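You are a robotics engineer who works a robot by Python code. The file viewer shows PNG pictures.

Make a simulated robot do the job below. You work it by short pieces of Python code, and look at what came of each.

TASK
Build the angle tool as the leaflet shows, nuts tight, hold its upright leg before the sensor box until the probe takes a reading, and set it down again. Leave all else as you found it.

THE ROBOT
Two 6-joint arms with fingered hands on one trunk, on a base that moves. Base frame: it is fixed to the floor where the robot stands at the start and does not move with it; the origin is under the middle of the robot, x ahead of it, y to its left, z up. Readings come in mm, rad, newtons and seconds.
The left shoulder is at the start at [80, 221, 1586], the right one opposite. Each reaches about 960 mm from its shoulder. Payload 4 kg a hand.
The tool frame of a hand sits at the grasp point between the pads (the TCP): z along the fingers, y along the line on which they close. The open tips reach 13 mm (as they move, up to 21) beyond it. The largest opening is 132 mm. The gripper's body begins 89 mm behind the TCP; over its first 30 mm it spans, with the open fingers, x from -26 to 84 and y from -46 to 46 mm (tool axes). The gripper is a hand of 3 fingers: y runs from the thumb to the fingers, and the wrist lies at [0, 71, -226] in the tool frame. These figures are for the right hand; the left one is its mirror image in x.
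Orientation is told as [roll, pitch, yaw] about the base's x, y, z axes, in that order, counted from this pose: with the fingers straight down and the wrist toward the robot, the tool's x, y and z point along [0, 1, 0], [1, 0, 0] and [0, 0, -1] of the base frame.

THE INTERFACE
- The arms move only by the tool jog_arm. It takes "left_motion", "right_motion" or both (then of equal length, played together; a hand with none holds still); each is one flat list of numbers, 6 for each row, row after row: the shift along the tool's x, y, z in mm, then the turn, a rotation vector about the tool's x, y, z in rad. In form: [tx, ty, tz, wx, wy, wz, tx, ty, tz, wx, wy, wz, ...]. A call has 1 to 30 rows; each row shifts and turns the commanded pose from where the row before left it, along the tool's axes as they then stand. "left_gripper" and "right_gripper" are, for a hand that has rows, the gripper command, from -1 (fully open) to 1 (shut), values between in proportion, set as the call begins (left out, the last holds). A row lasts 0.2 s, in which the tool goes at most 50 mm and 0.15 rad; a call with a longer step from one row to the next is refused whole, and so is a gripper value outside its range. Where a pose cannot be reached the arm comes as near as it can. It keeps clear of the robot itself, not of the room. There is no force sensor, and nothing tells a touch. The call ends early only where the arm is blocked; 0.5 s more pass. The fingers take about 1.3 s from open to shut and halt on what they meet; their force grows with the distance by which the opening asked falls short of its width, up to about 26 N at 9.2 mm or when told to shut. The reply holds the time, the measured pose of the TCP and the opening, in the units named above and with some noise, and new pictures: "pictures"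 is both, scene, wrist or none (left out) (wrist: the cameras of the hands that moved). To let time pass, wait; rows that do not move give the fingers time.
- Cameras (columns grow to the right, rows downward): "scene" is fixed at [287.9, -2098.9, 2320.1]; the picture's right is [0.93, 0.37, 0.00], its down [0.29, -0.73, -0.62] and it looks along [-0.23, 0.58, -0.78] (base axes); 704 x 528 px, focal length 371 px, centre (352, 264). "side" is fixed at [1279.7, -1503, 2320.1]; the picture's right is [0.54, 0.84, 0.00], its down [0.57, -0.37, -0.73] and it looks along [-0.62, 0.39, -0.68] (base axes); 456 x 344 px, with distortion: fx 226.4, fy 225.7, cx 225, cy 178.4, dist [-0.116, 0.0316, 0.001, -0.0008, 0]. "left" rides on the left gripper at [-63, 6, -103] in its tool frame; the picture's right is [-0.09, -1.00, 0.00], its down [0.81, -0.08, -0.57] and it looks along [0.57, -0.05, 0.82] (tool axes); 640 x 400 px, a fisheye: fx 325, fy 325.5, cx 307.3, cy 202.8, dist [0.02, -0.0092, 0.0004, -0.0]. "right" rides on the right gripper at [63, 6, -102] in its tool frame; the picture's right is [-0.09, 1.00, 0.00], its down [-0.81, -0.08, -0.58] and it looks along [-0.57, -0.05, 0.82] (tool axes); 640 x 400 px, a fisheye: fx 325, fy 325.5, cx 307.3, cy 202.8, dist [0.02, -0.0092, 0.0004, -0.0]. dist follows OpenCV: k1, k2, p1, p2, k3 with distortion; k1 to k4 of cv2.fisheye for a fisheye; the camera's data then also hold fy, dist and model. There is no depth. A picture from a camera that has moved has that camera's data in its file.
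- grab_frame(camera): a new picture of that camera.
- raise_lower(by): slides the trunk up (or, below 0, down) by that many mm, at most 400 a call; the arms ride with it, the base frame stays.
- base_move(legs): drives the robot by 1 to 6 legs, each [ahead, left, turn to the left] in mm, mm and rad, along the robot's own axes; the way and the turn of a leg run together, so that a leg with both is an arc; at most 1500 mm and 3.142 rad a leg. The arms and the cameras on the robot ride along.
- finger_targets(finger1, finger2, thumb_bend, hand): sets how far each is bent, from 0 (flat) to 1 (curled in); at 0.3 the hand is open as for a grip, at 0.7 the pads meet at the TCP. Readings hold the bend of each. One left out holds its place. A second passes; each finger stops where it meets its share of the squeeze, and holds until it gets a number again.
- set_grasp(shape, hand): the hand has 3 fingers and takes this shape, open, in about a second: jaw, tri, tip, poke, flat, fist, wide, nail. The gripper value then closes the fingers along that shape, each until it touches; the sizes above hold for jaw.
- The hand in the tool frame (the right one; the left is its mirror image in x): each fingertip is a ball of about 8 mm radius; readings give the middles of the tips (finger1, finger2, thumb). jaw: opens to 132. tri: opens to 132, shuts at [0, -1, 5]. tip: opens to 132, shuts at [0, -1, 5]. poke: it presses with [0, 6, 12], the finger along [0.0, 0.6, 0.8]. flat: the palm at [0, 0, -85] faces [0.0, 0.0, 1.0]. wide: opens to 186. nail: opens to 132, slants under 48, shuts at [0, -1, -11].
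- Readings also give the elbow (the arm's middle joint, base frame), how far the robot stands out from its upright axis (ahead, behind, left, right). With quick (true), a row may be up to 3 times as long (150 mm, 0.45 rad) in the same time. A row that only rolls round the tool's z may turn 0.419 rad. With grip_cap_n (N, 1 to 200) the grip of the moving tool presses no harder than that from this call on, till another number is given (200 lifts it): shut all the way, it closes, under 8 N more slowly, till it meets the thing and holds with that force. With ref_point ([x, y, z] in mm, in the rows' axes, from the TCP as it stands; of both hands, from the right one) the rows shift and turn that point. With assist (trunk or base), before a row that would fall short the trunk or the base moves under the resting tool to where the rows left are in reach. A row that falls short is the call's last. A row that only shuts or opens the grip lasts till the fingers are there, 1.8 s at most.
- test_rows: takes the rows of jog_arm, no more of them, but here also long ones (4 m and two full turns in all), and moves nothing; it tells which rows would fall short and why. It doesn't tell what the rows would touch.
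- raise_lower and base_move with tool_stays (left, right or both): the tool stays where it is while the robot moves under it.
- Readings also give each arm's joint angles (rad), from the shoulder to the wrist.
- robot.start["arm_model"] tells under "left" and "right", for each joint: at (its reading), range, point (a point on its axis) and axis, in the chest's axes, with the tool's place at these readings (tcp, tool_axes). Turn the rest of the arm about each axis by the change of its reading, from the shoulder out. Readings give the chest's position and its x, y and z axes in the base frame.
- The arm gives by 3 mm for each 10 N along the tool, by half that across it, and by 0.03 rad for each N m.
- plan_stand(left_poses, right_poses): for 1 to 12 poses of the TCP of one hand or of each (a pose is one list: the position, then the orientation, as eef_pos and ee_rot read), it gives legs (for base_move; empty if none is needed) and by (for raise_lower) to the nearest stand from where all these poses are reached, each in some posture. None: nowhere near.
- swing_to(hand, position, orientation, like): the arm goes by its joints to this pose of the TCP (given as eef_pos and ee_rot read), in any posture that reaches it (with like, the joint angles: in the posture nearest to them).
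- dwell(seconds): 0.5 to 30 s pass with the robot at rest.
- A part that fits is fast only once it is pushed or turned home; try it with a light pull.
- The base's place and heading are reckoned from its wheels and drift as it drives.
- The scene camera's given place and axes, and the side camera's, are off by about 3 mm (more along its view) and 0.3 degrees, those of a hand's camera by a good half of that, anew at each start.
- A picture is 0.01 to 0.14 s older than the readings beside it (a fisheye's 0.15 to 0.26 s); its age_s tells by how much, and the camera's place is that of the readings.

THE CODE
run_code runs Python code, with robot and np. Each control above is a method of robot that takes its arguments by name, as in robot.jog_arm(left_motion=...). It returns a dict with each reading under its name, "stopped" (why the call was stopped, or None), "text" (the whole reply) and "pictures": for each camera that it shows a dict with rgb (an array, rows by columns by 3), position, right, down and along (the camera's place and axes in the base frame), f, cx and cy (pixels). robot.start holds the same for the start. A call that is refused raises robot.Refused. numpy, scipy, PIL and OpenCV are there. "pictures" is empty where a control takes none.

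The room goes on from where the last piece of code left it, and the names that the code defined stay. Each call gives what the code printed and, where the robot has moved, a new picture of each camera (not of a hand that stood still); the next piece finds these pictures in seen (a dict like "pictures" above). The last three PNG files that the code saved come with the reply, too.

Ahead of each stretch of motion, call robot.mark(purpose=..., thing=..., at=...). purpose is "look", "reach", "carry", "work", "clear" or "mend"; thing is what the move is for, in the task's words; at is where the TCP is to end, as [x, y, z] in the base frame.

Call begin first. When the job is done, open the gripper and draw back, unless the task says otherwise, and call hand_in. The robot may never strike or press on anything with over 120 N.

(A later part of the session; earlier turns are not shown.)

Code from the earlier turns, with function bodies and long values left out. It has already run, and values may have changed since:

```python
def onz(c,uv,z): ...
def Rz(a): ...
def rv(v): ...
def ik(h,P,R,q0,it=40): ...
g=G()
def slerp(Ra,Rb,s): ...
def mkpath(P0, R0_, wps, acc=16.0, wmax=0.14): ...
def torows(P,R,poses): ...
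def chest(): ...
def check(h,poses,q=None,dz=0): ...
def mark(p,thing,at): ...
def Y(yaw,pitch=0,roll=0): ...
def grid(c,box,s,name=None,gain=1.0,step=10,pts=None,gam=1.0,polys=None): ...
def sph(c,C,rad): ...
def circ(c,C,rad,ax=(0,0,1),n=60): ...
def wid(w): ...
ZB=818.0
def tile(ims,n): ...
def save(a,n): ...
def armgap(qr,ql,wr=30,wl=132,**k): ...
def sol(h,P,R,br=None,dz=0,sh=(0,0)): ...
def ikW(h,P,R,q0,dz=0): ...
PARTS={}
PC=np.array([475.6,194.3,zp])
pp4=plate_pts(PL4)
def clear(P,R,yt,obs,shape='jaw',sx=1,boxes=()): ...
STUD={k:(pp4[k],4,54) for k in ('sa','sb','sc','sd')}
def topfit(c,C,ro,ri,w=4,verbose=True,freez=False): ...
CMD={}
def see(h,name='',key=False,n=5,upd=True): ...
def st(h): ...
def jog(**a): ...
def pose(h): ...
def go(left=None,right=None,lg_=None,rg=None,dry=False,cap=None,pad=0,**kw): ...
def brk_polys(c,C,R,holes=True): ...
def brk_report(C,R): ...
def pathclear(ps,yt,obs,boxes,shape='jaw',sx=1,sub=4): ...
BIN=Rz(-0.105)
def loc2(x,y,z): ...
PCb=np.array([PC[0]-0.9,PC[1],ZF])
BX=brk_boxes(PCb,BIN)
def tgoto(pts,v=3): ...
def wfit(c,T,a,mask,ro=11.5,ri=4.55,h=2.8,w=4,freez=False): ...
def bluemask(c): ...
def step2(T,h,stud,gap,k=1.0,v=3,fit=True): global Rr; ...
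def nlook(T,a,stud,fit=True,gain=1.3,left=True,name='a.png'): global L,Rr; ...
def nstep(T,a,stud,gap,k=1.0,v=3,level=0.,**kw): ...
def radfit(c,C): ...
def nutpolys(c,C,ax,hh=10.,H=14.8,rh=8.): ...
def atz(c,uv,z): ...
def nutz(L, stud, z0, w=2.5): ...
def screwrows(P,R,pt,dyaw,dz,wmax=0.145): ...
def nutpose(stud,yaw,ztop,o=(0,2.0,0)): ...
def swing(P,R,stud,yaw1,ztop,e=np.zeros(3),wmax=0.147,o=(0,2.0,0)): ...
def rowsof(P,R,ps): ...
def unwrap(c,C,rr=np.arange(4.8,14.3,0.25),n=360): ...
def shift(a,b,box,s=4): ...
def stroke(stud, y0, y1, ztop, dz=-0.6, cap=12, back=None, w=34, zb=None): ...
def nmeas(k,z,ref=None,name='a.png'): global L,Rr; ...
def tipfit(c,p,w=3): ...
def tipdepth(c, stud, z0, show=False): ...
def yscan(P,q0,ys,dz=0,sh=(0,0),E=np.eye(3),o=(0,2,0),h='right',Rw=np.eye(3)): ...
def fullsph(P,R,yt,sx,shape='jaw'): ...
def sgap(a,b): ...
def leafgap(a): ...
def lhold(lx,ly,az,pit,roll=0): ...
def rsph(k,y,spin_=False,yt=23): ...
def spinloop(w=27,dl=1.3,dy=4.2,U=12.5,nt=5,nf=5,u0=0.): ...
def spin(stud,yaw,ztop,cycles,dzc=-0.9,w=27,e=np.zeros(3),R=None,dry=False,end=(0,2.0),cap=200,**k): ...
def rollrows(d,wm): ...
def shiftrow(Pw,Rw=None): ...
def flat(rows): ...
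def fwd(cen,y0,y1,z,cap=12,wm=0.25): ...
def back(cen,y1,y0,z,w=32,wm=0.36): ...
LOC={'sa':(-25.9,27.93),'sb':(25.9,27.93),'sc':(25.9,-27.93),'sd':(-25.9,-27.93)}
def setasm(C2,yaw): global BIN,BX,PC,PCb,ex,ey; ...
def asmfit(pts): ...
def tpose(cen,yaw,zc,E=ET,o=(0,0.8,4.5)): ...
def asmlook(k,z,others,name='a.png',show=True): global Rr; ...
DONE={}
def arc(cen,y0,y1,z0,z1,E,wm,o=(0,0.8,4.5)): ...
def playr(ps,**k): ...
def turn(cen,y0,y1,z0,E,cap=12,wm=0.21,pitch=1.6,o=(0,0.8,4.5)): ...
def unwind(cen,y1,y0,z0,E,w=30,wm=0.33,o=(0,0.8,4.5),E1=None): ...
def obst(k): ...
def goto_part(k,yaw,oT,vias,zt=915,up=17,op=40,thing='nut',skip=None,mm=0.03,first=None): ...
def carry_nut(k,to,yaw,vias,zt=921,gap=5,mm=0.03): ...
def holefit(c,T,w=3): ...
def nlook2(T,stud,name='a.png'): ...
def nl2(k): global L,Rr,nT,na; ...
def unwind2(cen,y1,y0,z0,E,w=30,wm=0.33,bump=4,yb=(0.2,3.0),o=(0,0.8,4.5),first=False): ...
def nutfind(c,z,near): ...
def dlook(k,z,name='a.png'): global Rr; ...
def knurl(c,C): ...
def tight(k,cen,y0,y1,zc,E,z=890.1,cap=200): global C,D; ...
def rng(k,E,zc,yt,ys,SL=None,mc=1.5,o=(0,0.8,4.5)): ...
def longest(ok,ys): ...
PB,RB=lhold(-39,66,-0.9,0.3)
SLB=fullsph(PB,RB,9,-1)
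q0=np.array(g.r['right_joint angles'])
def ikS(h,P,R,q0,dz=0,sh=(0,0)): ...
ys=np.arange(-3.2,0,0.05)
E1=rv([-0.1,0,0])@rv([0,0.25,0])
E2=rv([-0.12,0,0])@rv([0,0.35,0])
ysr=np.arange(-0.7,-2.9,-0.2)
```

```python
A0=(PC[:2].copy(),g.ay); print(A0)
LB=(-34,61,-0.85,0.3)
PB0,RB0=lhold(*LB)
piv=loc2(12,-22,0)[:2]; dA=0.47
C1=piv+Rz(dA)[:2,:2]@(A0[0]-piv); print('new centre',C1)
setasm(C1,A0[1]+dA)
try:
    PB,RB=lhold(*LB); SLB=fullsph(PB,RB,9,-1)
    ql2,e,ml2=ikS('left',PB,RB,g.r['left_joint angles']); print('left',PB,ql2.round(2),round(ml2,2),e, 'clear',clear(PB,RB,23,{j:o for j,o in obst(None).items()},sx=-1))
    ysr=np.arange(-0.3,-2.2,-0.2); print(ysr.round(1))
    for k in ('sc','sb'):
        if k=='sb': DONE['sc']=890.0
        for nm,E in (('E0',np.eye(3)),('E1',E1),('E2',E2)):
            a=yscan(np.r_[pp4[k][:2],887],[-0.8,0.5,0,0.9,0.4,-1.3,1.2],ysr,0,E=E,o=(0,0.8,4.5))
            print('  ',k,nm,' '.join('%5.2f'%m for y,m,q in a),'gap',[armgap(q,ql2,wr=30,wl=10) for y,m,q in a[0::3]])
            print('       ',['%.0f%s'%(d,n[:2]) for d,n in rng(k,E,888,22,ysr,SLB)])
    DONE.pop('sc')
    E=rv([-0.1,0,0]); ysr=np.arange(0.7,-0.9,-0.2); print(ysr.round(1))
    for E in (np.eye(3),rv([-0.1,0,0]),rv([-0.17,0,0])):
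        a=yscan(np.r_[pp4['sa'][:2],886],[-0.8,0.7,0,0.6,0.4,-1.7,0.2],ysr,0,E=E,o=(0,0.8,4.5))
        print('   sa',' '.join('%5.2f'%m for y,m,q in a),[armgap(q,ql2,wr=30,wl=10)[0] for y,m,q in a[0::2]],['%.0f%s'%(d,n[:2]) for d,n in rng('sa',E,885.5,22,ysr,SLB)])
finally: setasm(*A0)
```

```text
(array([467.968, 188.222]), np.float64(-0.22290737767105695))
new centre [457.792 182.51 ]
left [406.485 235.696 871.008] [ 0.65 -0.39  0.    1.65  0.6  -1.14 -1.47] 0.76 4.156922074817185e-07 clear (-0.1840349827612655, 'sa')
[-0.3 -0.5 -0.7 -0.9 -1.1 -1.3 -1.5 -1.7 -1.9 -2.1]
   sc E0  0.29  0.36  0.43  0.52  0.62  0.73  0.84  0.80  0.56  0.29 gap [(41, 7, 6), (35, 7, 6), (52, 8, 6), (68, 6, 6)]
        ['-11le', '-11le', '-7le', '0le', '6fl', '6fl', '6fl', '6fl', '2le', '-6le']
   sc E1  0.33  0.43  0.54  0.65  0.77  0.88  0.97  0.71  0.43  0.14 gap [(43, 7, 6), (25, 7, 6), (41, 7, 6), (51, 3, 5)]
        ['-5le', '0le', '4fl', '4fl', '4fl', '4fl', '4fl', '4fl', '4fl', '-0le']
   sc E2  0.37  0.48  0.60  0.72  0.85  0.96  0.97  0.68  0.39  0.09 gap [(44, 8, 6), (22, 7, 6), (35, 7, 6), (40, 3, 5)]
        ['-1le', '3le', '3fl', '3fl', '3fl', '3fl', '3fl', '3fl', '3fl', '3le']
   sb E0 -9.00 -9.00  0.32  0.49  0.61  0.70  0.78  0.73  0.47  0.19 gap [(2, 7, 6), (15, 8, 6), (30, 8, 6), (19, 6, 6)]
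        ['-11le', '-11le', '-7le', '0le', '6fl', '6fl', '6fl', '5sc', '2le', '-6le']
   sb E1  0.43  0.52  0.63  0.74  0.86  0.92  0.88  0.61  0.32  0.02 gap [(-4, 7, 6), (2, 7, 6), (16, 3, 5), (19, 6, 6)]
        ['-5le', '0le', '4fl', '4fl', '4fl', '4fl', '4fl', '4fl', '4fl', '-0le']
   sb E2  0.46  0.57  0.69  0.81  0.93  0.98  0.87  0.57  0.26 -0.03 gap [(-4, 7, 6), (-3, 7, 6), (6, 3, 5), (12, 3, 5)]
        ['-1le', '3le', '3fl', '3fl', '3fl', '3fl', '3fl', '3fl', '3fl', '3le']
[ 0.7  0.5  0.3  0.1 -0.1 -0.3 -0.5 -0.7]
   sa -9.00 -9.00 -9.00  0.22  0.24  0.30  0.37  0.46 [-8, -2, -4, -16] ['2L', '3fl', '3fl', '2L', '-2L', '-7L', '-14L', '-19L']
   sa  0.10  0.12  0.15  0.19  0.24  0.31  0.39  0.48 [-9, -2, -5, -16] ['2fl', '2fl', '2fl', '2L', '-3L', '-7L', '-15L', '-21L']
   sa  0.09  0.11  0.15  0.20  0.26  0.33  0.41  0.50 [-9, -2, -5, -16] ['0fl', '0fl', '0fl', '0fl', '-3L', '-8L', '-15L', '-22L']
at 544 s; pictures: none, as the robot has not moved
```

```python
LB=(-35,62.5,-0.85,0.3)
PB0,RB0=lhold(*LB); PL,RL=pose('left'); zl=RL[:,2]
saN=C1+Rz(A0[1]+dA)[:2,:2]@LOC['sa']; Et=rv([-0.1,0,0])
Pr,Rr_=tpose(saN,0.55,912,Et)
P,R=pose('right'); print(PL,P,Pr)
wl=[(PL-12*zl,RL,10,8),(PB0-42*RB0[:,2]+[14,4,0],slerp(RL,RB0,0.7),25,20),(PB0-24*RB0[:,2],RB0,15)]
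wr=[(np.r_[saN+[6,0],918],Y(1.5)@rv([-0.17,0,0]),30,12),(Pr,Rr_,30)]
psl=mkpath(PL,RL,wl); psr=mkpath(P,R,wr); print(len(psl),len(psr),check('left',psl),check('right',psr))
n=max(len(psl),len(psr)); ext=lambda ps:ps+[ps[-1]]*(n-len(ps))
print([round(sgap(fullsph(*a,18,-1),fullsph(*b,22,1))) for a,b in zip(ext(psl),ext(psr))])
print(pathclear([(PL,RL)]+psl,18,obst(None),BX,sx=-1)); print(pathclear([(P,R)]+psr,22,obst(None),BX))
print(clear(PB0,RB0,18,obst(None),sx=-1), min(fullsph(PB0,RB0,18,-1)[:,2]-fullsph(PB0,RB0,18,-1)[:,3])-ZB)
```

```text
[517.432 267.326 873.275] [452.256 223.305 914.227] [424.785 202.606 916.398]
6 15 {'margin': np.float64(0.46), 'err': np.float64(0.0), 'dq': np.float64(0.17), 'q': array([ 0.72, -0.04,  0.  ,  1.37,  0.56, -1.49, -1.89])} {'margin': np.float64(-0.01), 'err': np.float64(0.0), 'dq': np.float64(0.14), 'q': array([-0.86,  0.65,  0.  ,  0.79,  0.19, -2.  ,  0.34])}
[50, 40, 28, 31, 31, 26, 27, 27, 26, 27, 27, 27, 27, 29, 29]
[(8.2, 'flat'), (12.7, 'flat'), (15.1, 'flat'), (15.4, 'flat'), (7.1, 'flat'), (1.1, 'flat')]
[(10.4, 'sa'), (10.5, 'sa'), (11.0, 'sa'), (12.5, 'sa'), (12.3, 'sd'), (11.0, 'sd'), (10.4, 'sd'), (10.3, 'sd'), (10.4, 'sd'), (10.9, 'sd'), (12.1, 'sd'), (14.0, 'sd'), (14.2, 'sa'), (13.9, 'sa'), (13.7, 'sa')]
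(3.0781096148905993, 'sa') 7.560539436730551
at 544 s; pictures: none, as the robot has not moved
```

```python
hz=RB0[:,2]*[1,1,0]; hz/=np.linalg.norm(hz); hl=zl*[1,1,0]; hl/=np.linalg.norm(hl)
wl=[(PL-14*hl,RL,10,8),(PB0-44*hz+[14,4,0],slerp(RL,RB0,0.7),20,20),(PB0-30*hz,RB0,12)]
Pr,Rr_=tpose(np.array([443,205.]),0.3,911,rv([-0.13,0,0]))
wr=[(np.r_[452,212,916],Y(1.4)@rv([-0.15,0,0]),30,6),(Pr,Rr_,30)]
psl=mkpath(PL,RL,wl); psr=mkpath(P,R,wr); ckl,ckr=check('left',psl),check('right',psr); print(len(psl),len(psr),ckl,ckr)
n=max(len(psl),len(psr))
gp=[round(sgap(fullsph(*a,18,-1),fullsph(*b,22,1))) for a,b in zip(ext(psl),ext(psr))]; print(gp)
a=pathclear([(PL,RL)]+psl,18,obst(None),BX,sx=-1); b=pathclear([(P,R)]+psr,22,obst(None),BX); print(min(a),min(b))
assert ckr['margin']>0.0 and ckr['err']<0.002 and min(gp)>12 and min(a)[0]>4 and min(b)[0]>6
rl=torows(PL,RL,ext(psl)); rr=torows(P,R,ext(psr)); CMD['left']=(PL,RL,0.)
mark('mend','angle bracket',PB0)
jog(left_motion=flat(rl[:3]),right_motion=flat(rr[:3]),right_gripper=wid(28))
jog(left_motion=flat(rl[3:]),right_motion=flat(rr[3:]),left_gripper=wid(22)); st('left'); st('right')
Rr=see('right'); L=see('left')
def asmview(name='a.png'):
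    tl=[sph(L,L['Pt']+L['Rt']@t,r) for t,r in zip(L['tips'],(7.5,7.5,8.5))]
    save(tile([grid(Rr,(100,0,540,330),2,None,1.5,gam=0.8,step=50,polys=brk_polys(Rr,PCb,BIN,)[:4]+[circ(Rr,pp4[j],3) for j in STUD]),grid(L,(140,0,480,330),2,None,1.6,gam=0.8,step=50,polys=brk_polys(L,PCb,BIN,)[:4]+[circ(L,pp4[j],3) for j in STUD])],2),name)
asmview()
```

```text
7 17 {'margin': np.float64(0.49), 'err': np.float64(0.0), 'dq': np.float64(0.14), 'q': array([ 0.74, -0.02,  0.  ,  1.33,  0.55, -1.48, -1.91])} {'margin': np.float64(0.05), 'err': np.float64(0.0), 'dq': np.float64(0.13), 'q': array([-0.83,  0.66,  0.  ,  0.77,  0.29, -1.92,  0.56])}
[50, 42, 31, 30, 39, 36, 32, 33, 33, 34, 36, 37, 40, 42, 46, 48, 49]
(8.2, 'flat') (10.4, 'sa')
left t 548.7 P [430.9 282.1 869. ] e [-0.4 -4.8 -2. ] rpy [-0.046 -1.272 -1.026] w 22.0 stopped None
right t 548.7 P [440.3 204.2 916.7] e [-1.4 -0.4  1.3] rpy [-0.003 -0.132  0.303] w 27.7 stopped None
loc  116 rms 0.40 Pt [441.21 203.39 916.21] d [ 1.2  -0.88 -0.75] rpy [-0.002 -0.132  0.308]
   err vs cmd [-0.47 -1.2   0.85] [-0.001 -0.002  0.008]
loc  239 rms 0.30 Pt [431.14 282.47 869.78] d [0.02 0.39 1.19] rpy [-0.047 -1.271 -1.026]
   err vs cmd [-0.2  -4.45 -1.23] [-0.007  0.012  0.002]
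at 549 s; pictures: scene, right, left, side, a.png
```

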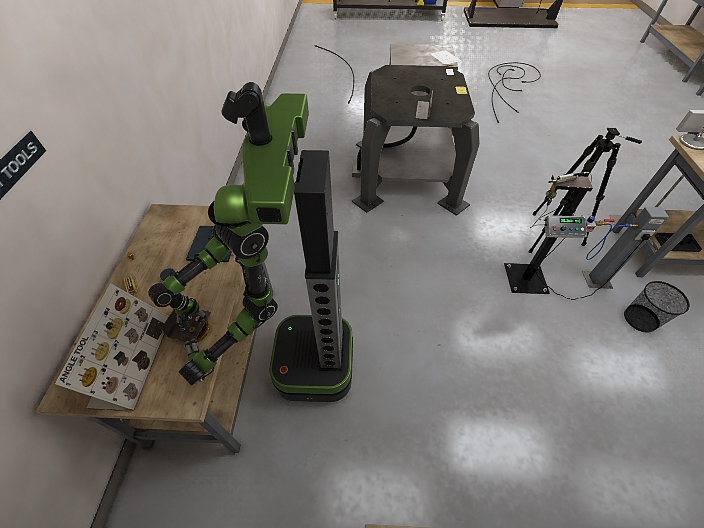

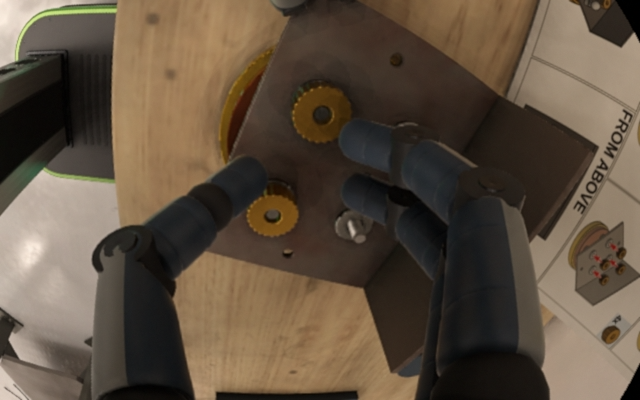

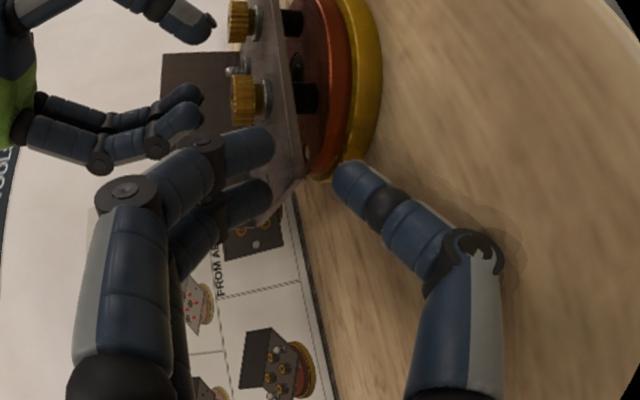

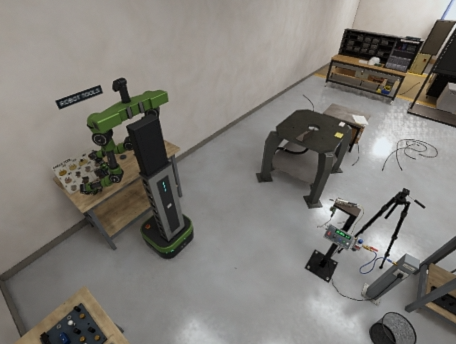

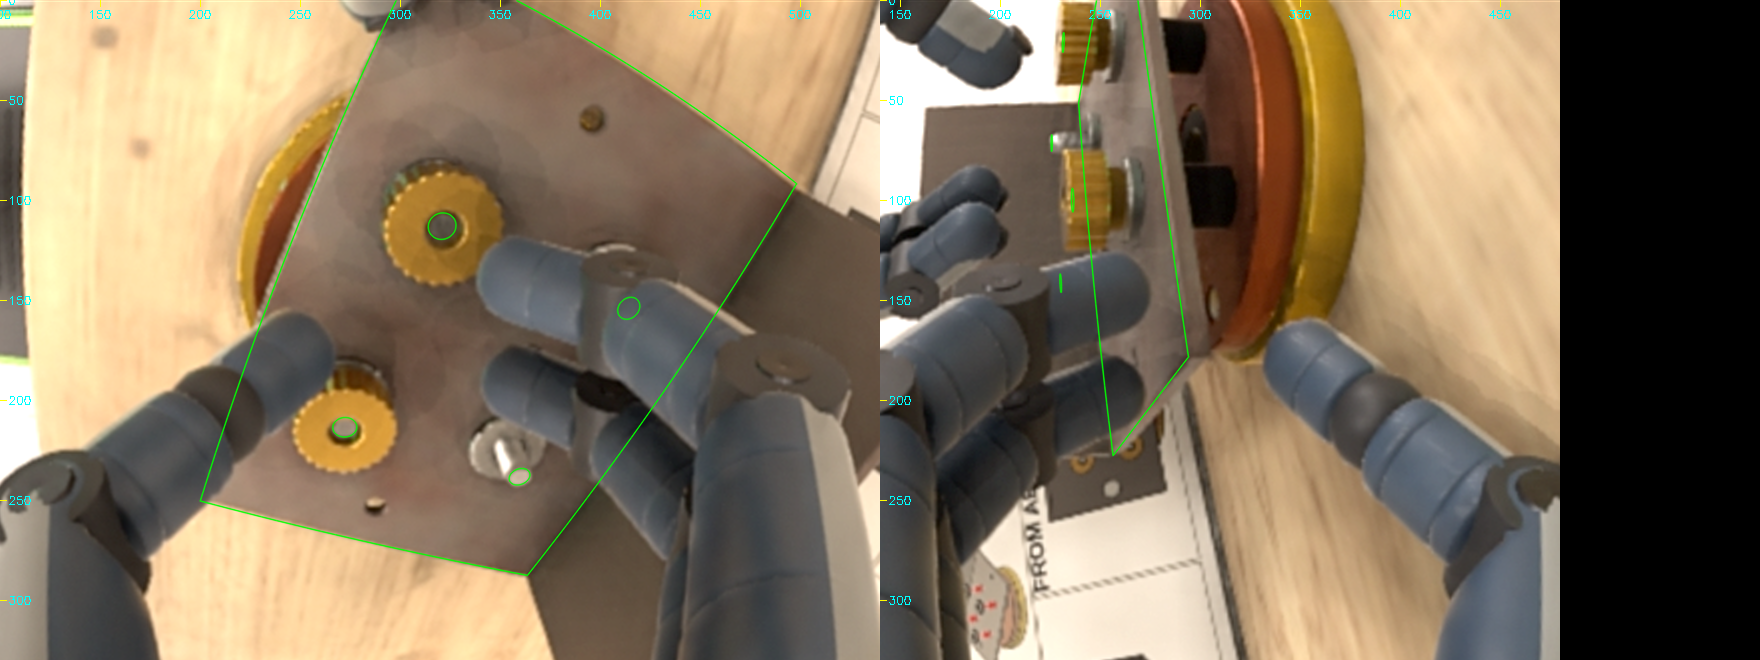

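```python
CMD['left']=(L['Pt'].copy(),L['Rt'].copy(),0.)
pl=[]
for j in ('sa','sd'): pl+=[circ(L,np.r_[pp4[j][:2],z],r) for z,r in ((889.8,12.85),(879.8,12.85),(875,8),(875,12),(871.6,12))]
save(tile([grid(L,(222,65,282,135),13,None,1.8,gam=0.8,step=10),grid(L,(222,65,282,135),13,None,1.8,gam=0.8,step=10,polys=pl)],2),'a.png')
save(tile([grid(L,(220,0,270,50),15,None,1.8,gam=0.8,step=10),grid(L,(220,0,270,50),15,None,1.8,gam=0.8,step=10,polys=pl)],2),'b.png')
for j in ('sa','sd'):
    C=nutfind(Rr,889.9,pp4[j]); print(j,C-pp4[j],tipdepth(Rr,C,889.9))
```

```text
sa [ 0.104 -0.26   1.82 ] (1.68, 0.16)
sd [-0.138 -0.144  1.82 ] (1.16, 0.27)
at 549 s; pictures: a.png, b.png
```

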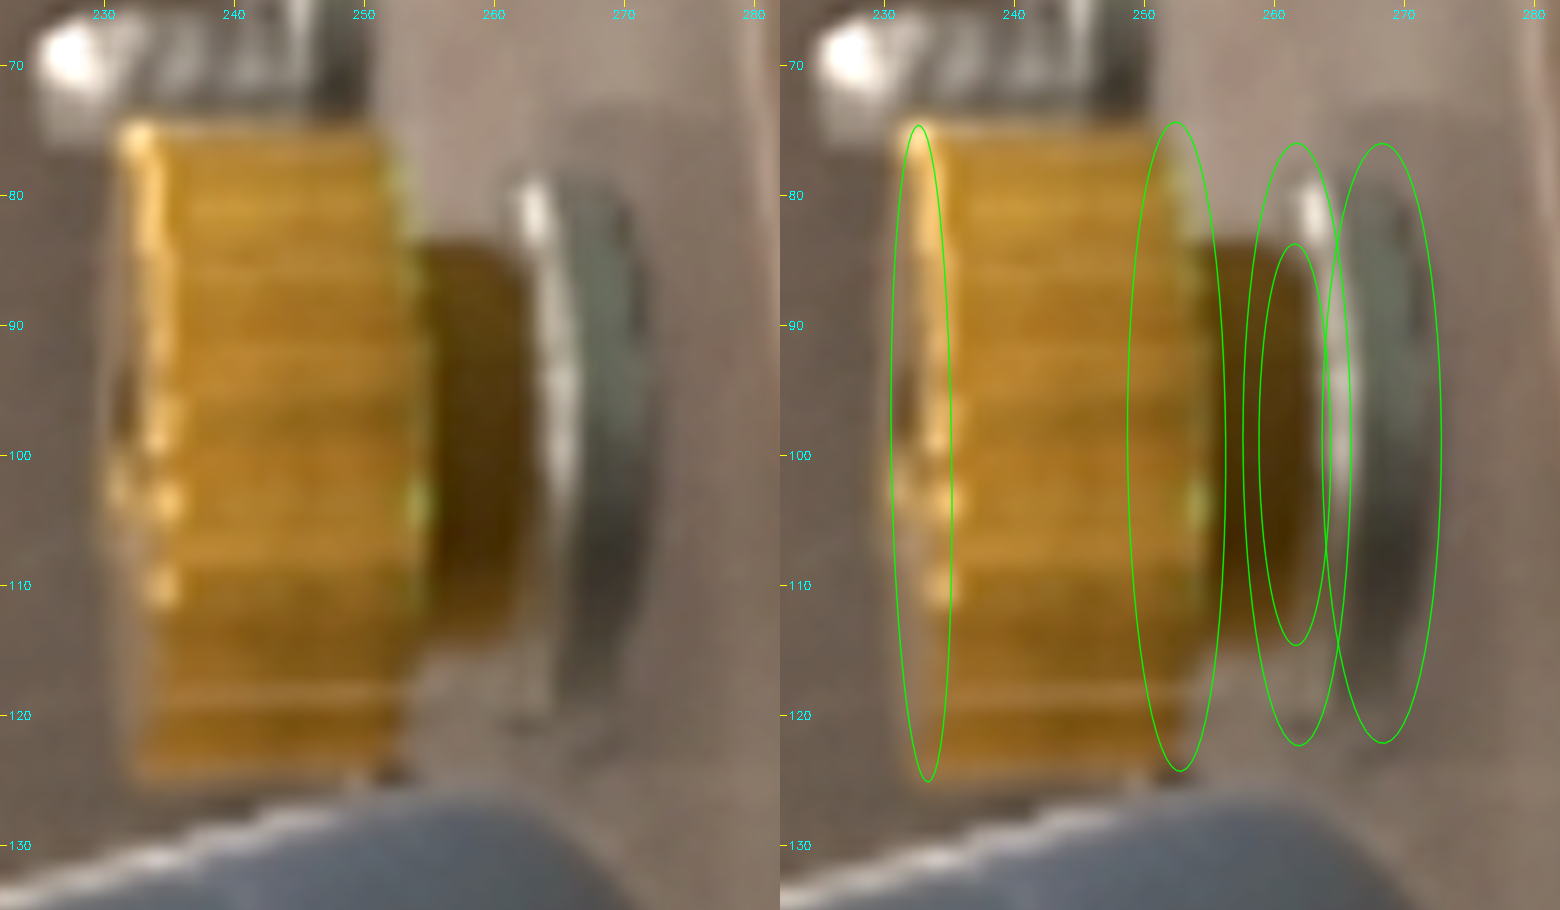

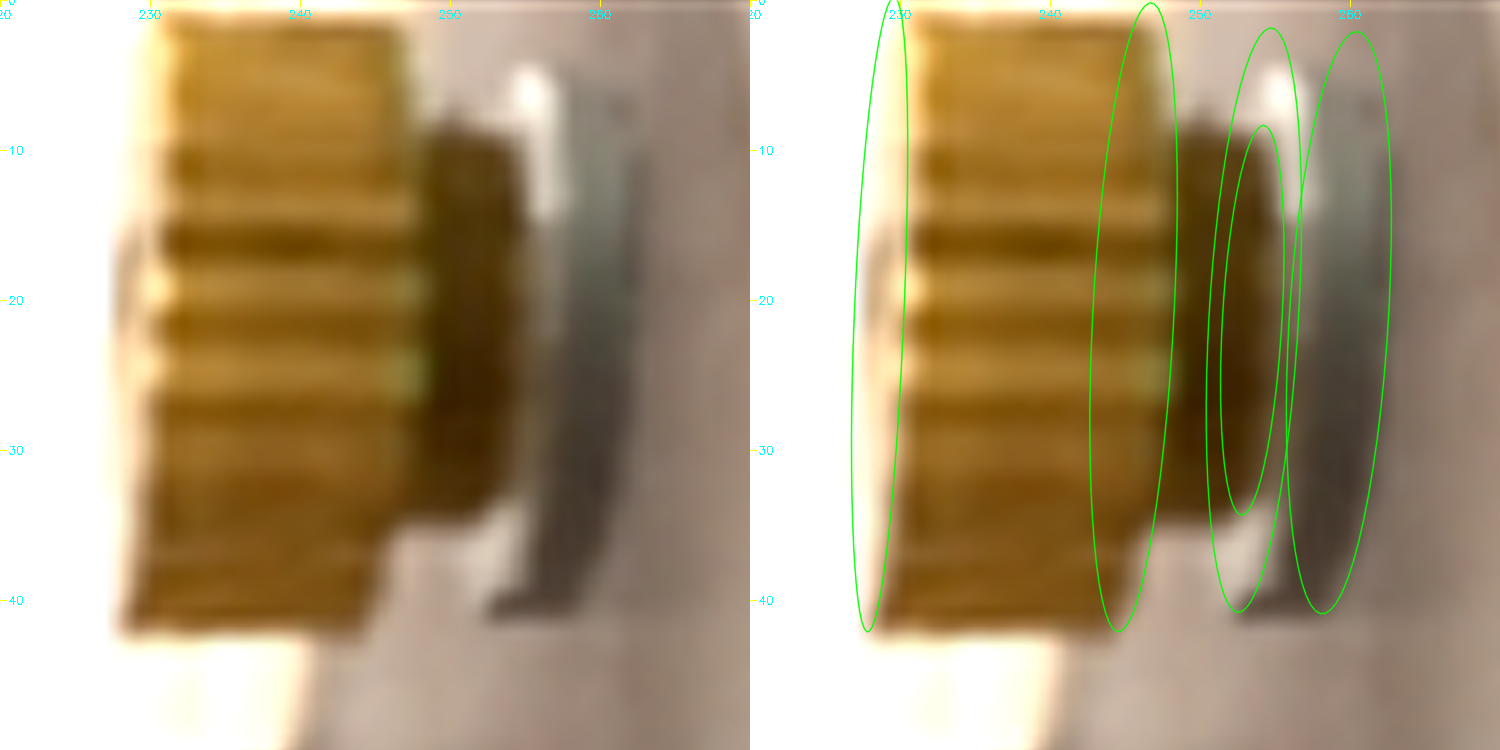

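```python
PL,RL=pose('left'); mark('reach','angle bracket',PB0)
w=[(np.r_[(PB0-14*hz)[:2],PB0[2]-0.3],RB0,10,4),(PB0-[0,0,0.3],RB0,6)]
print(pathclear([(PL,RL)]+mkpath(PL,RL,w),19,obst(None),BX,sx=-1))
go(left=w,pad=1)
L=see('left'); Rr=see('right'); print(L['Pt']-PB0)
asmview()
```

```text
[(7.8, 'flat'), (8.0, 'flat'), (8.0, 'sa'), (2.8, 'sa')]
left t 550.6 P [446.3 260.3 871.4] e [ 0.6 -0.3  0.7] rpy [ 0.015 -1.264 -1.084] w 22.0 stopped None
loc  204 rms 0.33 Pt [445.96 261.32 871.83] d [-1.06  0.29  0.73] rpy [ 0.014 -1.264 -1.084]
   err vs cmd [0.29 0.76 1.12] [ 0.008 -0.001  0.002]
loc  154 rms 0.26 Pt [441.06 203.63 916.08] d [ 0.91 -0.69 -0.85] rpy [-0.002 -0.132  0.303]
[0.288 0.763 0.822]
at 551 s; pictures: scene, left, side, a.png
```

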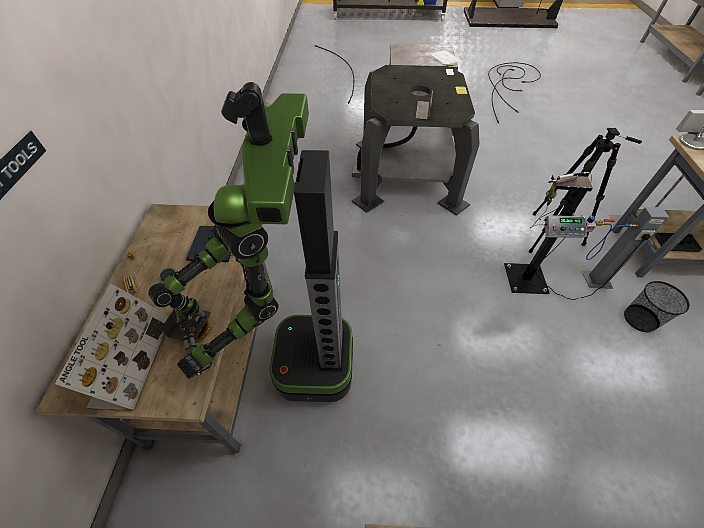

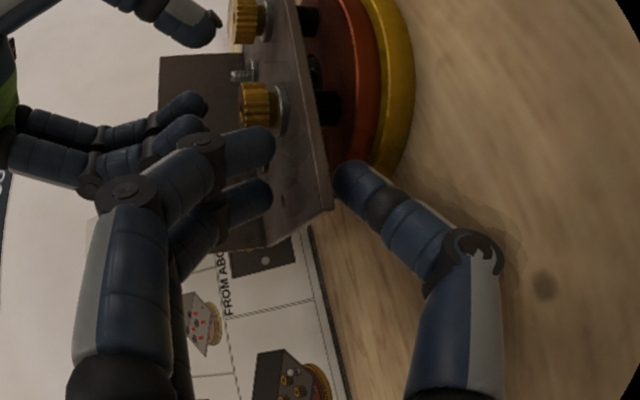

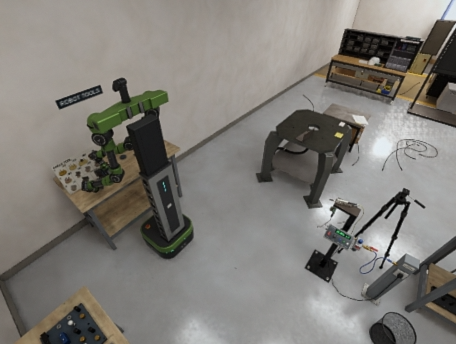

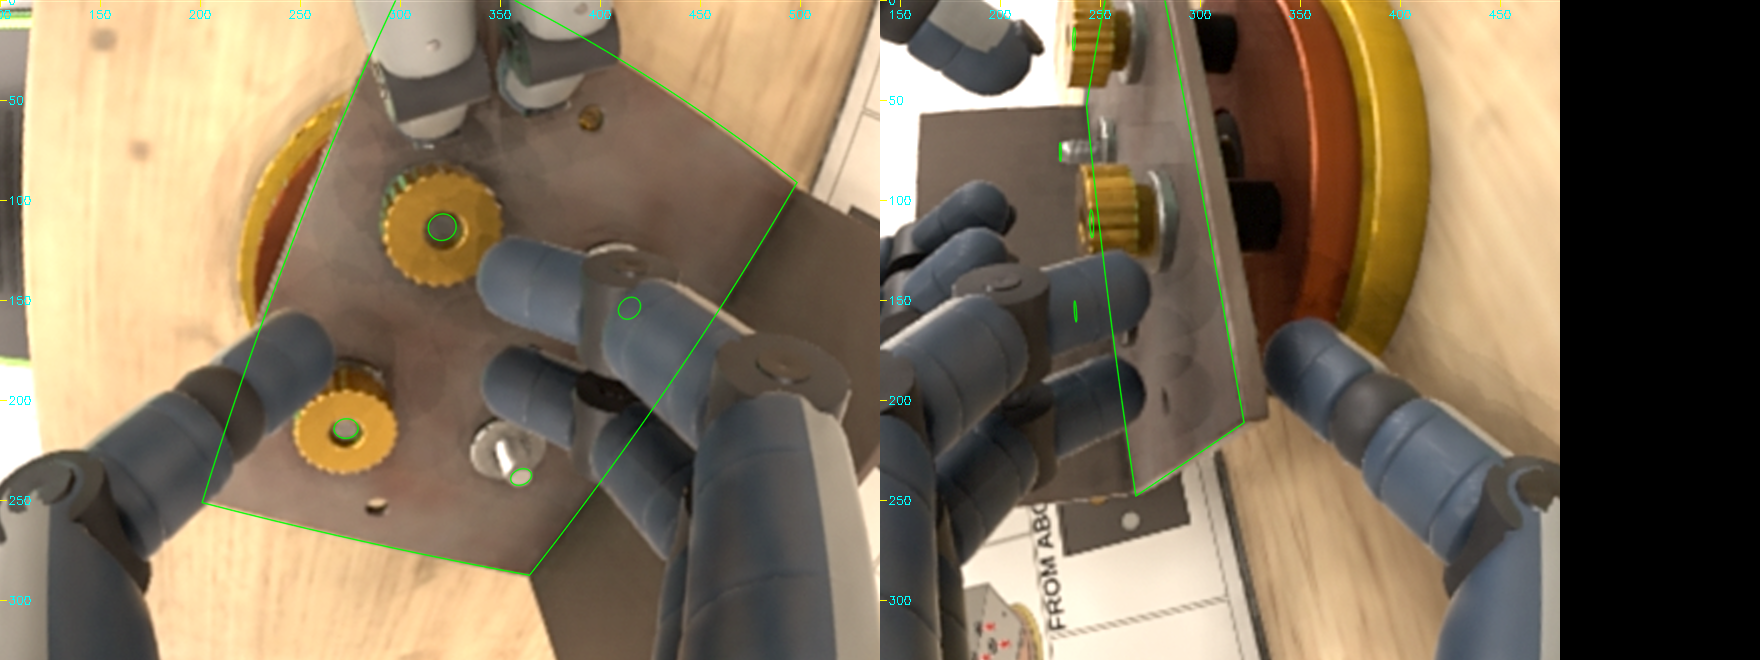

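```python
PL,RL=pose('left'); mark('work','angle bracket',PB)
dA=0.46
jog(left_motion=flat(torows(PL,RL,[(PL+[0,-0.5,-1.0],RL)]*5)),left_gripper=1,grip_cap_n=200); print(g.r['left_fingertips'],g.r['left_grip_width'])
L=see('left',upd=False); print(L['Pt']-CMD['left'][0])
assert 1.5<g.r['left_grip_width']<7
PL,RL=pose('left'); pv=np.r_[piv,0]
u=np.r_[0.4,0.8,np.ones(6),0.8,0.4]; ps=[(pv+Rz(dA*s)@(PL-pv),Rz(dA*s)@RL) for s in np.cumsum(u)/u.sum()]
SR=fullsph(*pose('right'),22,1); gp=min(sgap(SR,fullsph(p,r,9,-1)) for p,r in ps); ck=check('left',ps); print(gp,ck); assert gp>12 and ck['margin']>0.1
jog(left_motion=flat(torows(PL,RL,ps+[ps[-1]]))); st('left')
setasm(piv+Rz(dA)[:2,:2]@(A0[0]-piv),A0[1]+dA)
Rr=see('right'); L=see('left',upd=False); print(L['tips'].tolist()); asmview()
```

```text
[[-12.2, 7.0, 4.7], [12.4, 6.7, 5.0], [-0.2, -8.4, 2.7]] 2.4
loc  140 rms 0.34 Pt [446.15 259.58 870.07] d [ 0.73  0.31 -2.13] rpy [ 0.01  -1.268 -1.082]
[ 0.341 -0.865 -0.2  ]
24.528988960550016 {'margin': np.float64(0.58), 'err': np.float64(0.0), 'dq': np.float64(0.05), 'q': array([ 0.67, -0.38,  0.  ,  1.64,  0.6 , -1.15, -1.49])}
left t 554.9 P [406.4 235.8 869.6] e [ 0.3 -1.7 -0.6] rpy [ 0.013 -1.268 -0.627] w 0.0 stopped None
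loc  121 rms 0.34 Pt [440.86 203.22 916.01] d [ 0.83 -1.03 -1.02] rpy [-0.002 -0.132  0.303]
loc  276 rms 0.33 Pt [406.47 237.27 869.89] d [-0.23  1.79 -0.26] rpy [ 0.006 -1.267 -0.62 ]
[[-11.9, -3.0, 2.5], [11.6, -4.2, 1.0], [-0.1, 5.0, -0.2]]
at 562 s; pictures: scene, left, side, a.png
```

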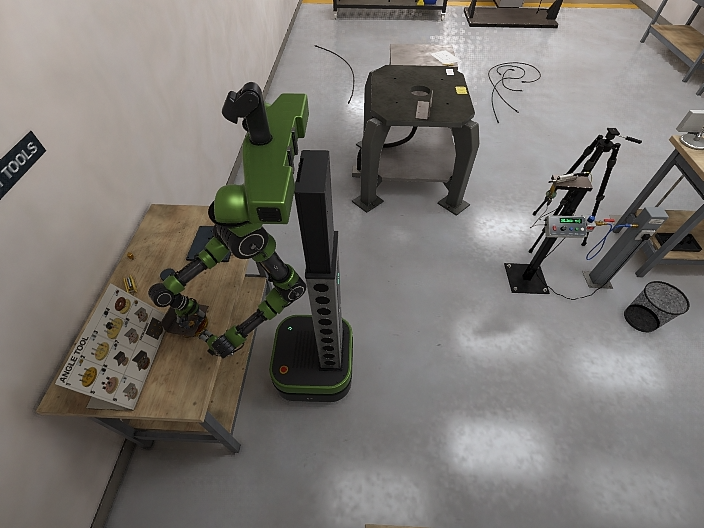

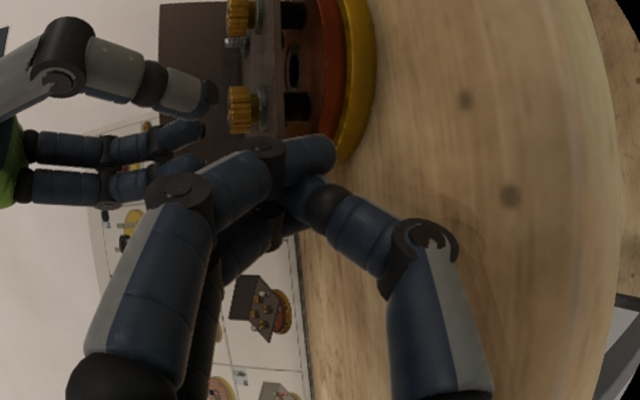

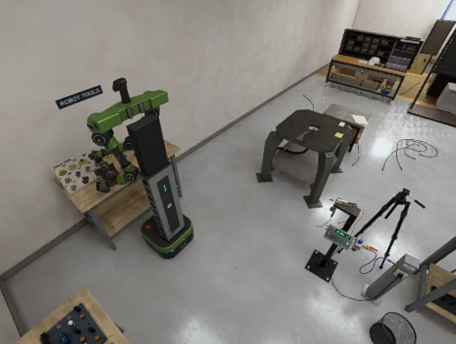

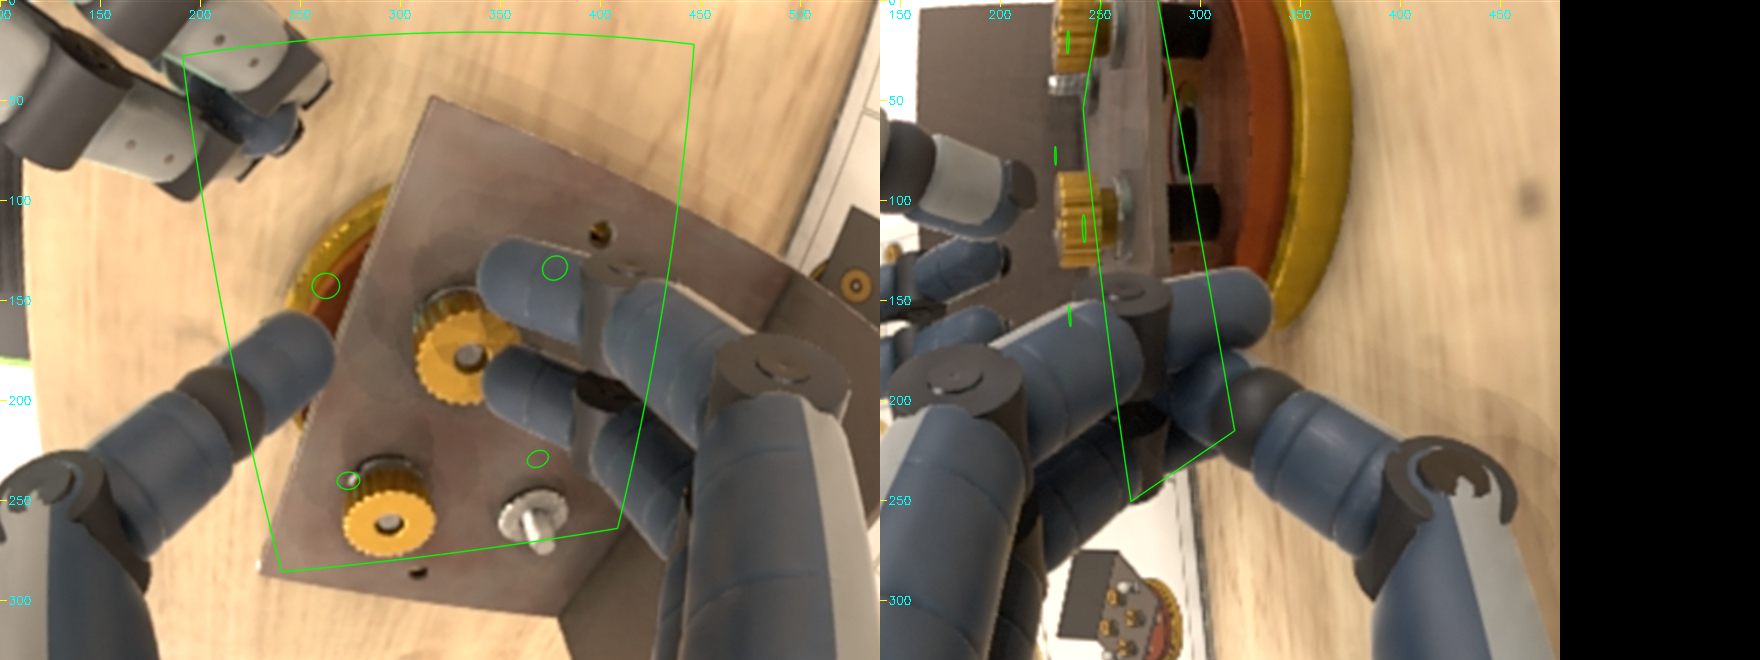

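```python
Cd=topfit(Rr,onz(Rr,(294,262),889.9),12.6,4.3,w=4); Ca=topfit(Rr,onz(Rr,(334.5,178.5),889.9),12.6,4.3,w=4); Cc=tipfit(Rr,onz(Rr,(371,272),888.08),w=3)
setasm(*asmfit({'sd':Cd,'sc':Cc,'sa':Ca})); print(pp4); asmview()
```

```text
edgefit [452.7  135.93] rms 0.17
edgefit [462.13 190.81] rms 0.17
asm [482.98 159.12 -16.64] res [ 0.1 -0.1 -0.1 -0.1 -0.1  0.1]
{'sa': array([462.066, 190.958, 888.08 ]), 'sb': array([513.15 , 182.377, 888.08 ]), 'sc': array([503.896, 127.289, 888.08 ]), 'sd': array([452.812, 135.87 , 888.08 ]), 'h1': array([480.602, 241.764, 834.465]), 'h2': array([470.598, 146.836, 834.465]), 'c': array([475.6  , 194.3  , 834.465])}
at 562 s; pictures: a.png
```

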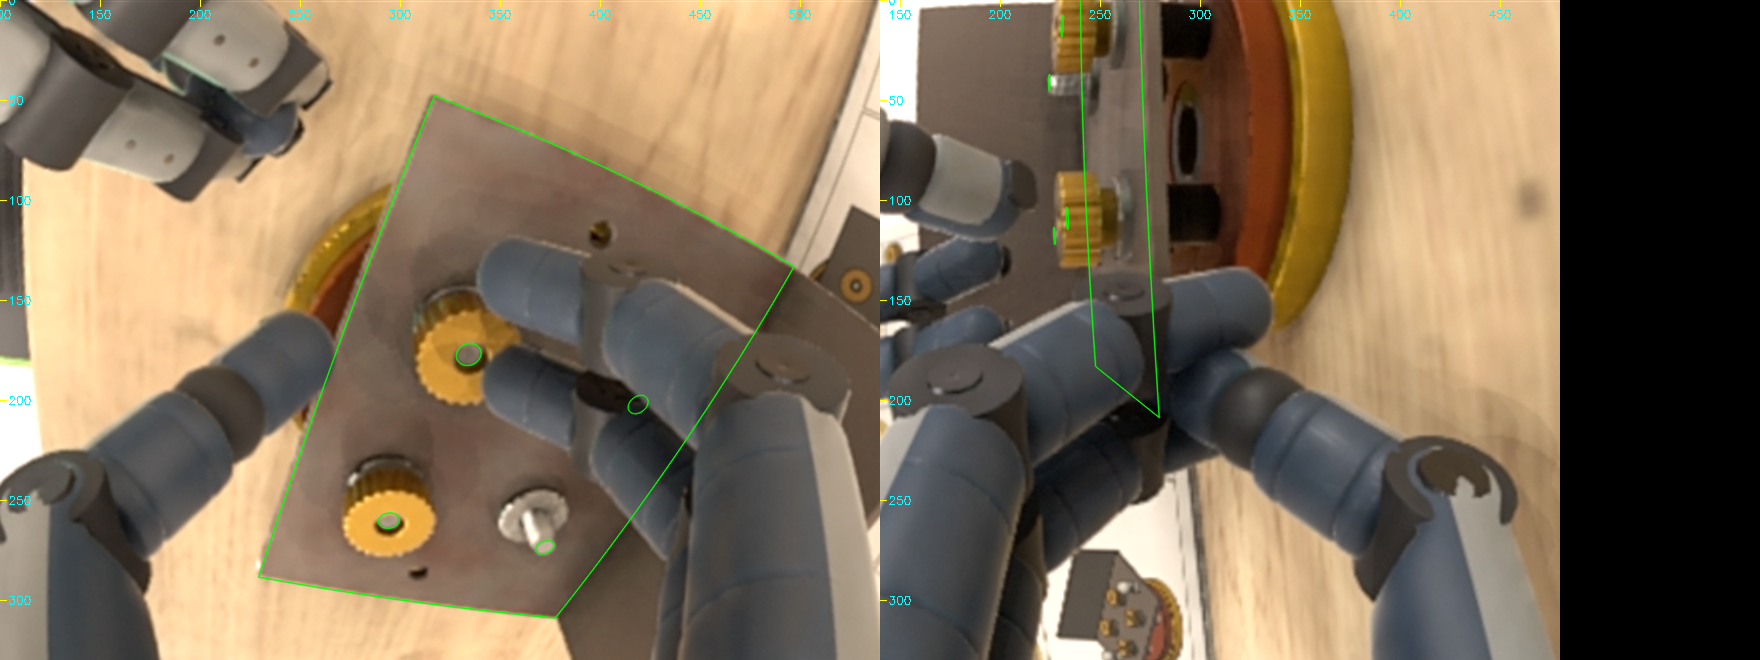

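```python
LB=(-37,62,-0.8,0.33); PB0,RB0=lhold(*LB); PBp=PB0-[0,0,8]
hz=RB0[:,2]*[1,1,0]; hz/=np.linalg.norm(hz)
CMD['left']=(L['Pt'].copy(),L['Rt'].copy(),0.); PL,RL=pose('left')
wl=[(PB0-34*hz,RB0,12,10),(PB0,RB0,7)]
psl=mkpath(PL,RL,wl); print(len(psl),check('left',psl),pathclear([(PL,RL)]+psl,18,obst(None),BX,sx=-1))
SLB=fullsph(PBp,RB0,14,-1); print('knuckle over bench',(SLB[:,2]-SLB[:,3]).min()-ZB)
SR=fullsph(*pose('right'),22,1); print('gap to right now',min(sgap(SR,fullsph(p,r,18,-1)) for p,r in psl))
ysr=np.arange(0.5,-0.9,-0.2); print(ysr.round(1))
for E in (np.eye(3),rv([-0.06,0,0]),rv([-0.1,0,0])):
    a=yscan(np.r_[pp4['sa'][:2],885],g.r['right_joint angles'],ysr,0,E=E,o=(0,0.8,4.5))
    print('   sa',' '.join('%5.2f'%m for y,m,q in a),['%.0f%s'%(d,n[:2]) for d,n in rng('sa',E,885,22,ysr,SLB)])
ql2,e,ml2=ikS('left',PBp,RB0,g.r['left_joint angles'])
ysr=np.arange(-0.7,-2.5,-0.2); print(ysr.round(1))
for k in ('sc','sb'):
    if k=='sb': DONE['sc']=890.0
    for nm,E in (('E0',np.eye(3)),('E1',E1),('E2',E2)):
        a=yscan(np.r_[pp4[k][:2],887],[-0.8,0.5,0,0.9,0.4,-1.3,1.2],ysr,0,E=E,o=(0,0.8,4.5))
        print('  ',k,nm,' '.join('%5.2f'%m for y,m,q in a),['%.0f%s'%(d,n[:2]) for d,n in rng(k,E,888,22,ysr,SLB)],[round(sgap(SLB,fullsph(*tpose(pp4[k],y,888,E),22,1))) for y in ysr[::2]])
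DONE.pop('sc')
```

```text
8 {'margin': np.float64(0.62), 'err': np.float64(0.0), 'dq': np.float64(0.08), 'q': array([ 0.56, -0.12,  0.  ,  1.45,  0.56, -1.34, -1.66])} [(11.7, 'flat'), (8.4, 'flat'), (8.1, 'flat'), (8.2, 'flat'), (6.8, 'flat'), (6.6, 'flat'), (6.6, 'flat'), (2.8, 'sa')]
knuckle over bench 3.354620377129777
gap to right now 0.51727208442977
[ 0.5  0.3  0.1 -0.1 -0.3 -0.5 -0.7]
   sa -9.00 -9.00 -9.00 -9.00  0.27  0.41  0.48 ['-0L', '3fl', '3fl', '3fl', '2L', '-2L', '-8L']
   sa -9.00 -9.00  0.07  0.29  0.35  0.41  0.49 ['0L', '2fl', '2fl', '2fl', '2L', '-3L', '-8L']
   sa  0.08  0.21  0.26  0.30  0.35  0.42  0.50 ['1L', '2fl', '2fl', '2fl', '2fl', '-3L', '-9L']
[-0.7 -0.9 -1.1 -1.3 -1.5 -1.7 -1.9 -2.1 -2.3]
   sc E0  0.38  0.47  0.57  0.68  0.79  0.86  0.63  0.38  0.09 ['-11le', '-11le', '-7le', '-0le', '6fl', '6fl', '6fl', '6fl', '2le'] [58, 56, 60, 69, 81]
   sc E1  0.49  0.60  0.72  0.83  0.94  0.79  0.51  0.23 -0.05 ['-5le', '-0le', '4fl', '4fl', '4fl', '4fl', '4fl', '4fl', '4fl'] [56, 50, 52, 61, 76]
   sc E2  0.55  0.67  0.80  0.91  1.01  0.77  0.47  0.18 -0.10 ['-2le', '2le', '3fl', '3fl', '3fl', '3fl', '3fl', '3fl', '3fl'] [56, 48, 48, 56, 73]
   sb E0 -0.00 -9.00 -9.00 -9.00 -9.00 -9.00 -9.00 -9.00 -9.00 ['-11le', '-11le', '-7le', '-0le', '6fl', '6fl', '6fl', '5sc', '2le'] [21, 22, 32, 40, 42]
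   sb E1  0.59  0.70  0.82  0.89  0.90  0.73  0.44  0.14 -0.15 ['-5le', '-0le', '4fl', '4fl', '4fl', '4fl', '4fl', '4fl', '4fl'] [19, 16, 26, 39, 42]
   sb E2  0.64  0.76  0.88  0.96  0.95  0.70  0.39  0.09 -0.20 ['-2le', '2le', '3fl', '3fl', '3fl', '3fl', '3fl', '3fl', '3fl'] [19, 14, 22, 39, 42]
at 562 s; pictures: none, as the robot has not moved
```

```python
LB=(-37,62,-0.8,0.37); PB0,RB0=lhold(*LB); PBp=PB0-[0,0,8]
hz=RB0[:,2]*[1,1,0]; hz/=np.linalg.norm(hz); Et=rv([-0.1,0,0])
PL,RL=pose('left'); P,R=pose('right')
wl=[(PB0-36*hz,RB0,7,10),(PB0-2*hz,RB0,6)]; Pr,Rr_=tpose(pp4['sa'],0.13,900,Et); wr=[(Pr+[-3,2,8],Rr_,10,5),(Pr,Rr_,5)]
psl=mkpath(PL,RL,wl); psr=mkpath(P,R,wr); n=max(len(psl),len(psr))
gp=[round(sgap(fullsph(*a,18,-1),fullsph(*b,22,1))) for a,b in zip(ext(psl),ext(psr))]; print(len(psl),len(psr),gp,check('right',psr))
a=pathclear([(PL,RL)]+psl,18,obst(None),BX,sx=-1); b=pathclear([(P,R)]+psr,22,obst(None),BX); print(a,min(b))
assert min(gp)>5 and min(a)[0]>2.5 and min(b)[0]>2
mark('reach','nut',tpose(pp4['sa'],0.13,885,Et)[0])
go(left=wl,right=wr,lg_=wid(22),rg=wid(29),pad=1)
L=see('left'); C,_=asmlook('sa',889.9,['sc','sd'],show=False); print(L['Pt']-PB0); asmview()
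```

```text
11 4 [24, 30, 33, 35, 36, 34, 29, 25, 22, 19, 15] {'margin': np.float64(0.11), 'err': np.float64(0.0), 'dq': np.float64(0.07), 'q': array([-0.78,  0.72,  0.  ,  0.62,  0.36, -1.83,  0.65])}
[(12.7, 'flat'), (11.0, 'flat'), (8.9, 'flat'), (8.4, 'flat'), (8.5, 'flat'), (8.7, 'flat'), (7.5, 'flat'), (6.5, 'flat'), (6.3, 'flat'), (6.3, 'flat'), (4.2, 'sa')] (4.9, 'sa')
left t 565.9 P [453.9 228.5 871.9] e [ 0.5 -2.8  0.6] rpy [ 0.003 -1.205 -0.963] w 23.0 stopped None
right t 565.9 P [460.7 191.5 905.3] e [-0.2  0.7  0.9] rpy [ 0.003 -0.103  0.128] w 29.0 stopped None
loc  206 rms 0.32 Pt [453.52 229.99 871.39] d [-0.46  1.31 -0.6 ] rpy [-0.001 -1.203 -0.96 ]
   err vs cmd [ 0.17 -1.35  0.1 ] [-0.002 -0.001  0.006]
loc  143 rms 0.30 Pt [461.4  189.83 904.75] d [ 0.57 -2.15 -1.31] rpy [ 0.002 -0.103  0.127]
   err vs cmd [ 0.57 -0.97  0.35] [ 0.002 -0.003 -0.003]
asm [483.24 159.23 -16.55] res [ 0.1  0.  -0.3  0.1  0.3 -0.1]
moved [0.16 0.08] tool [ 1.1 -0.6 14.9] depth (1.64, 0.25) knurl -2.53 asm yaw -0.166 ['sa', 'sc', 'sd']
[-0.967  0.292  0.101]
at 566 s; pictures: scene, right, left, side, a.png
```

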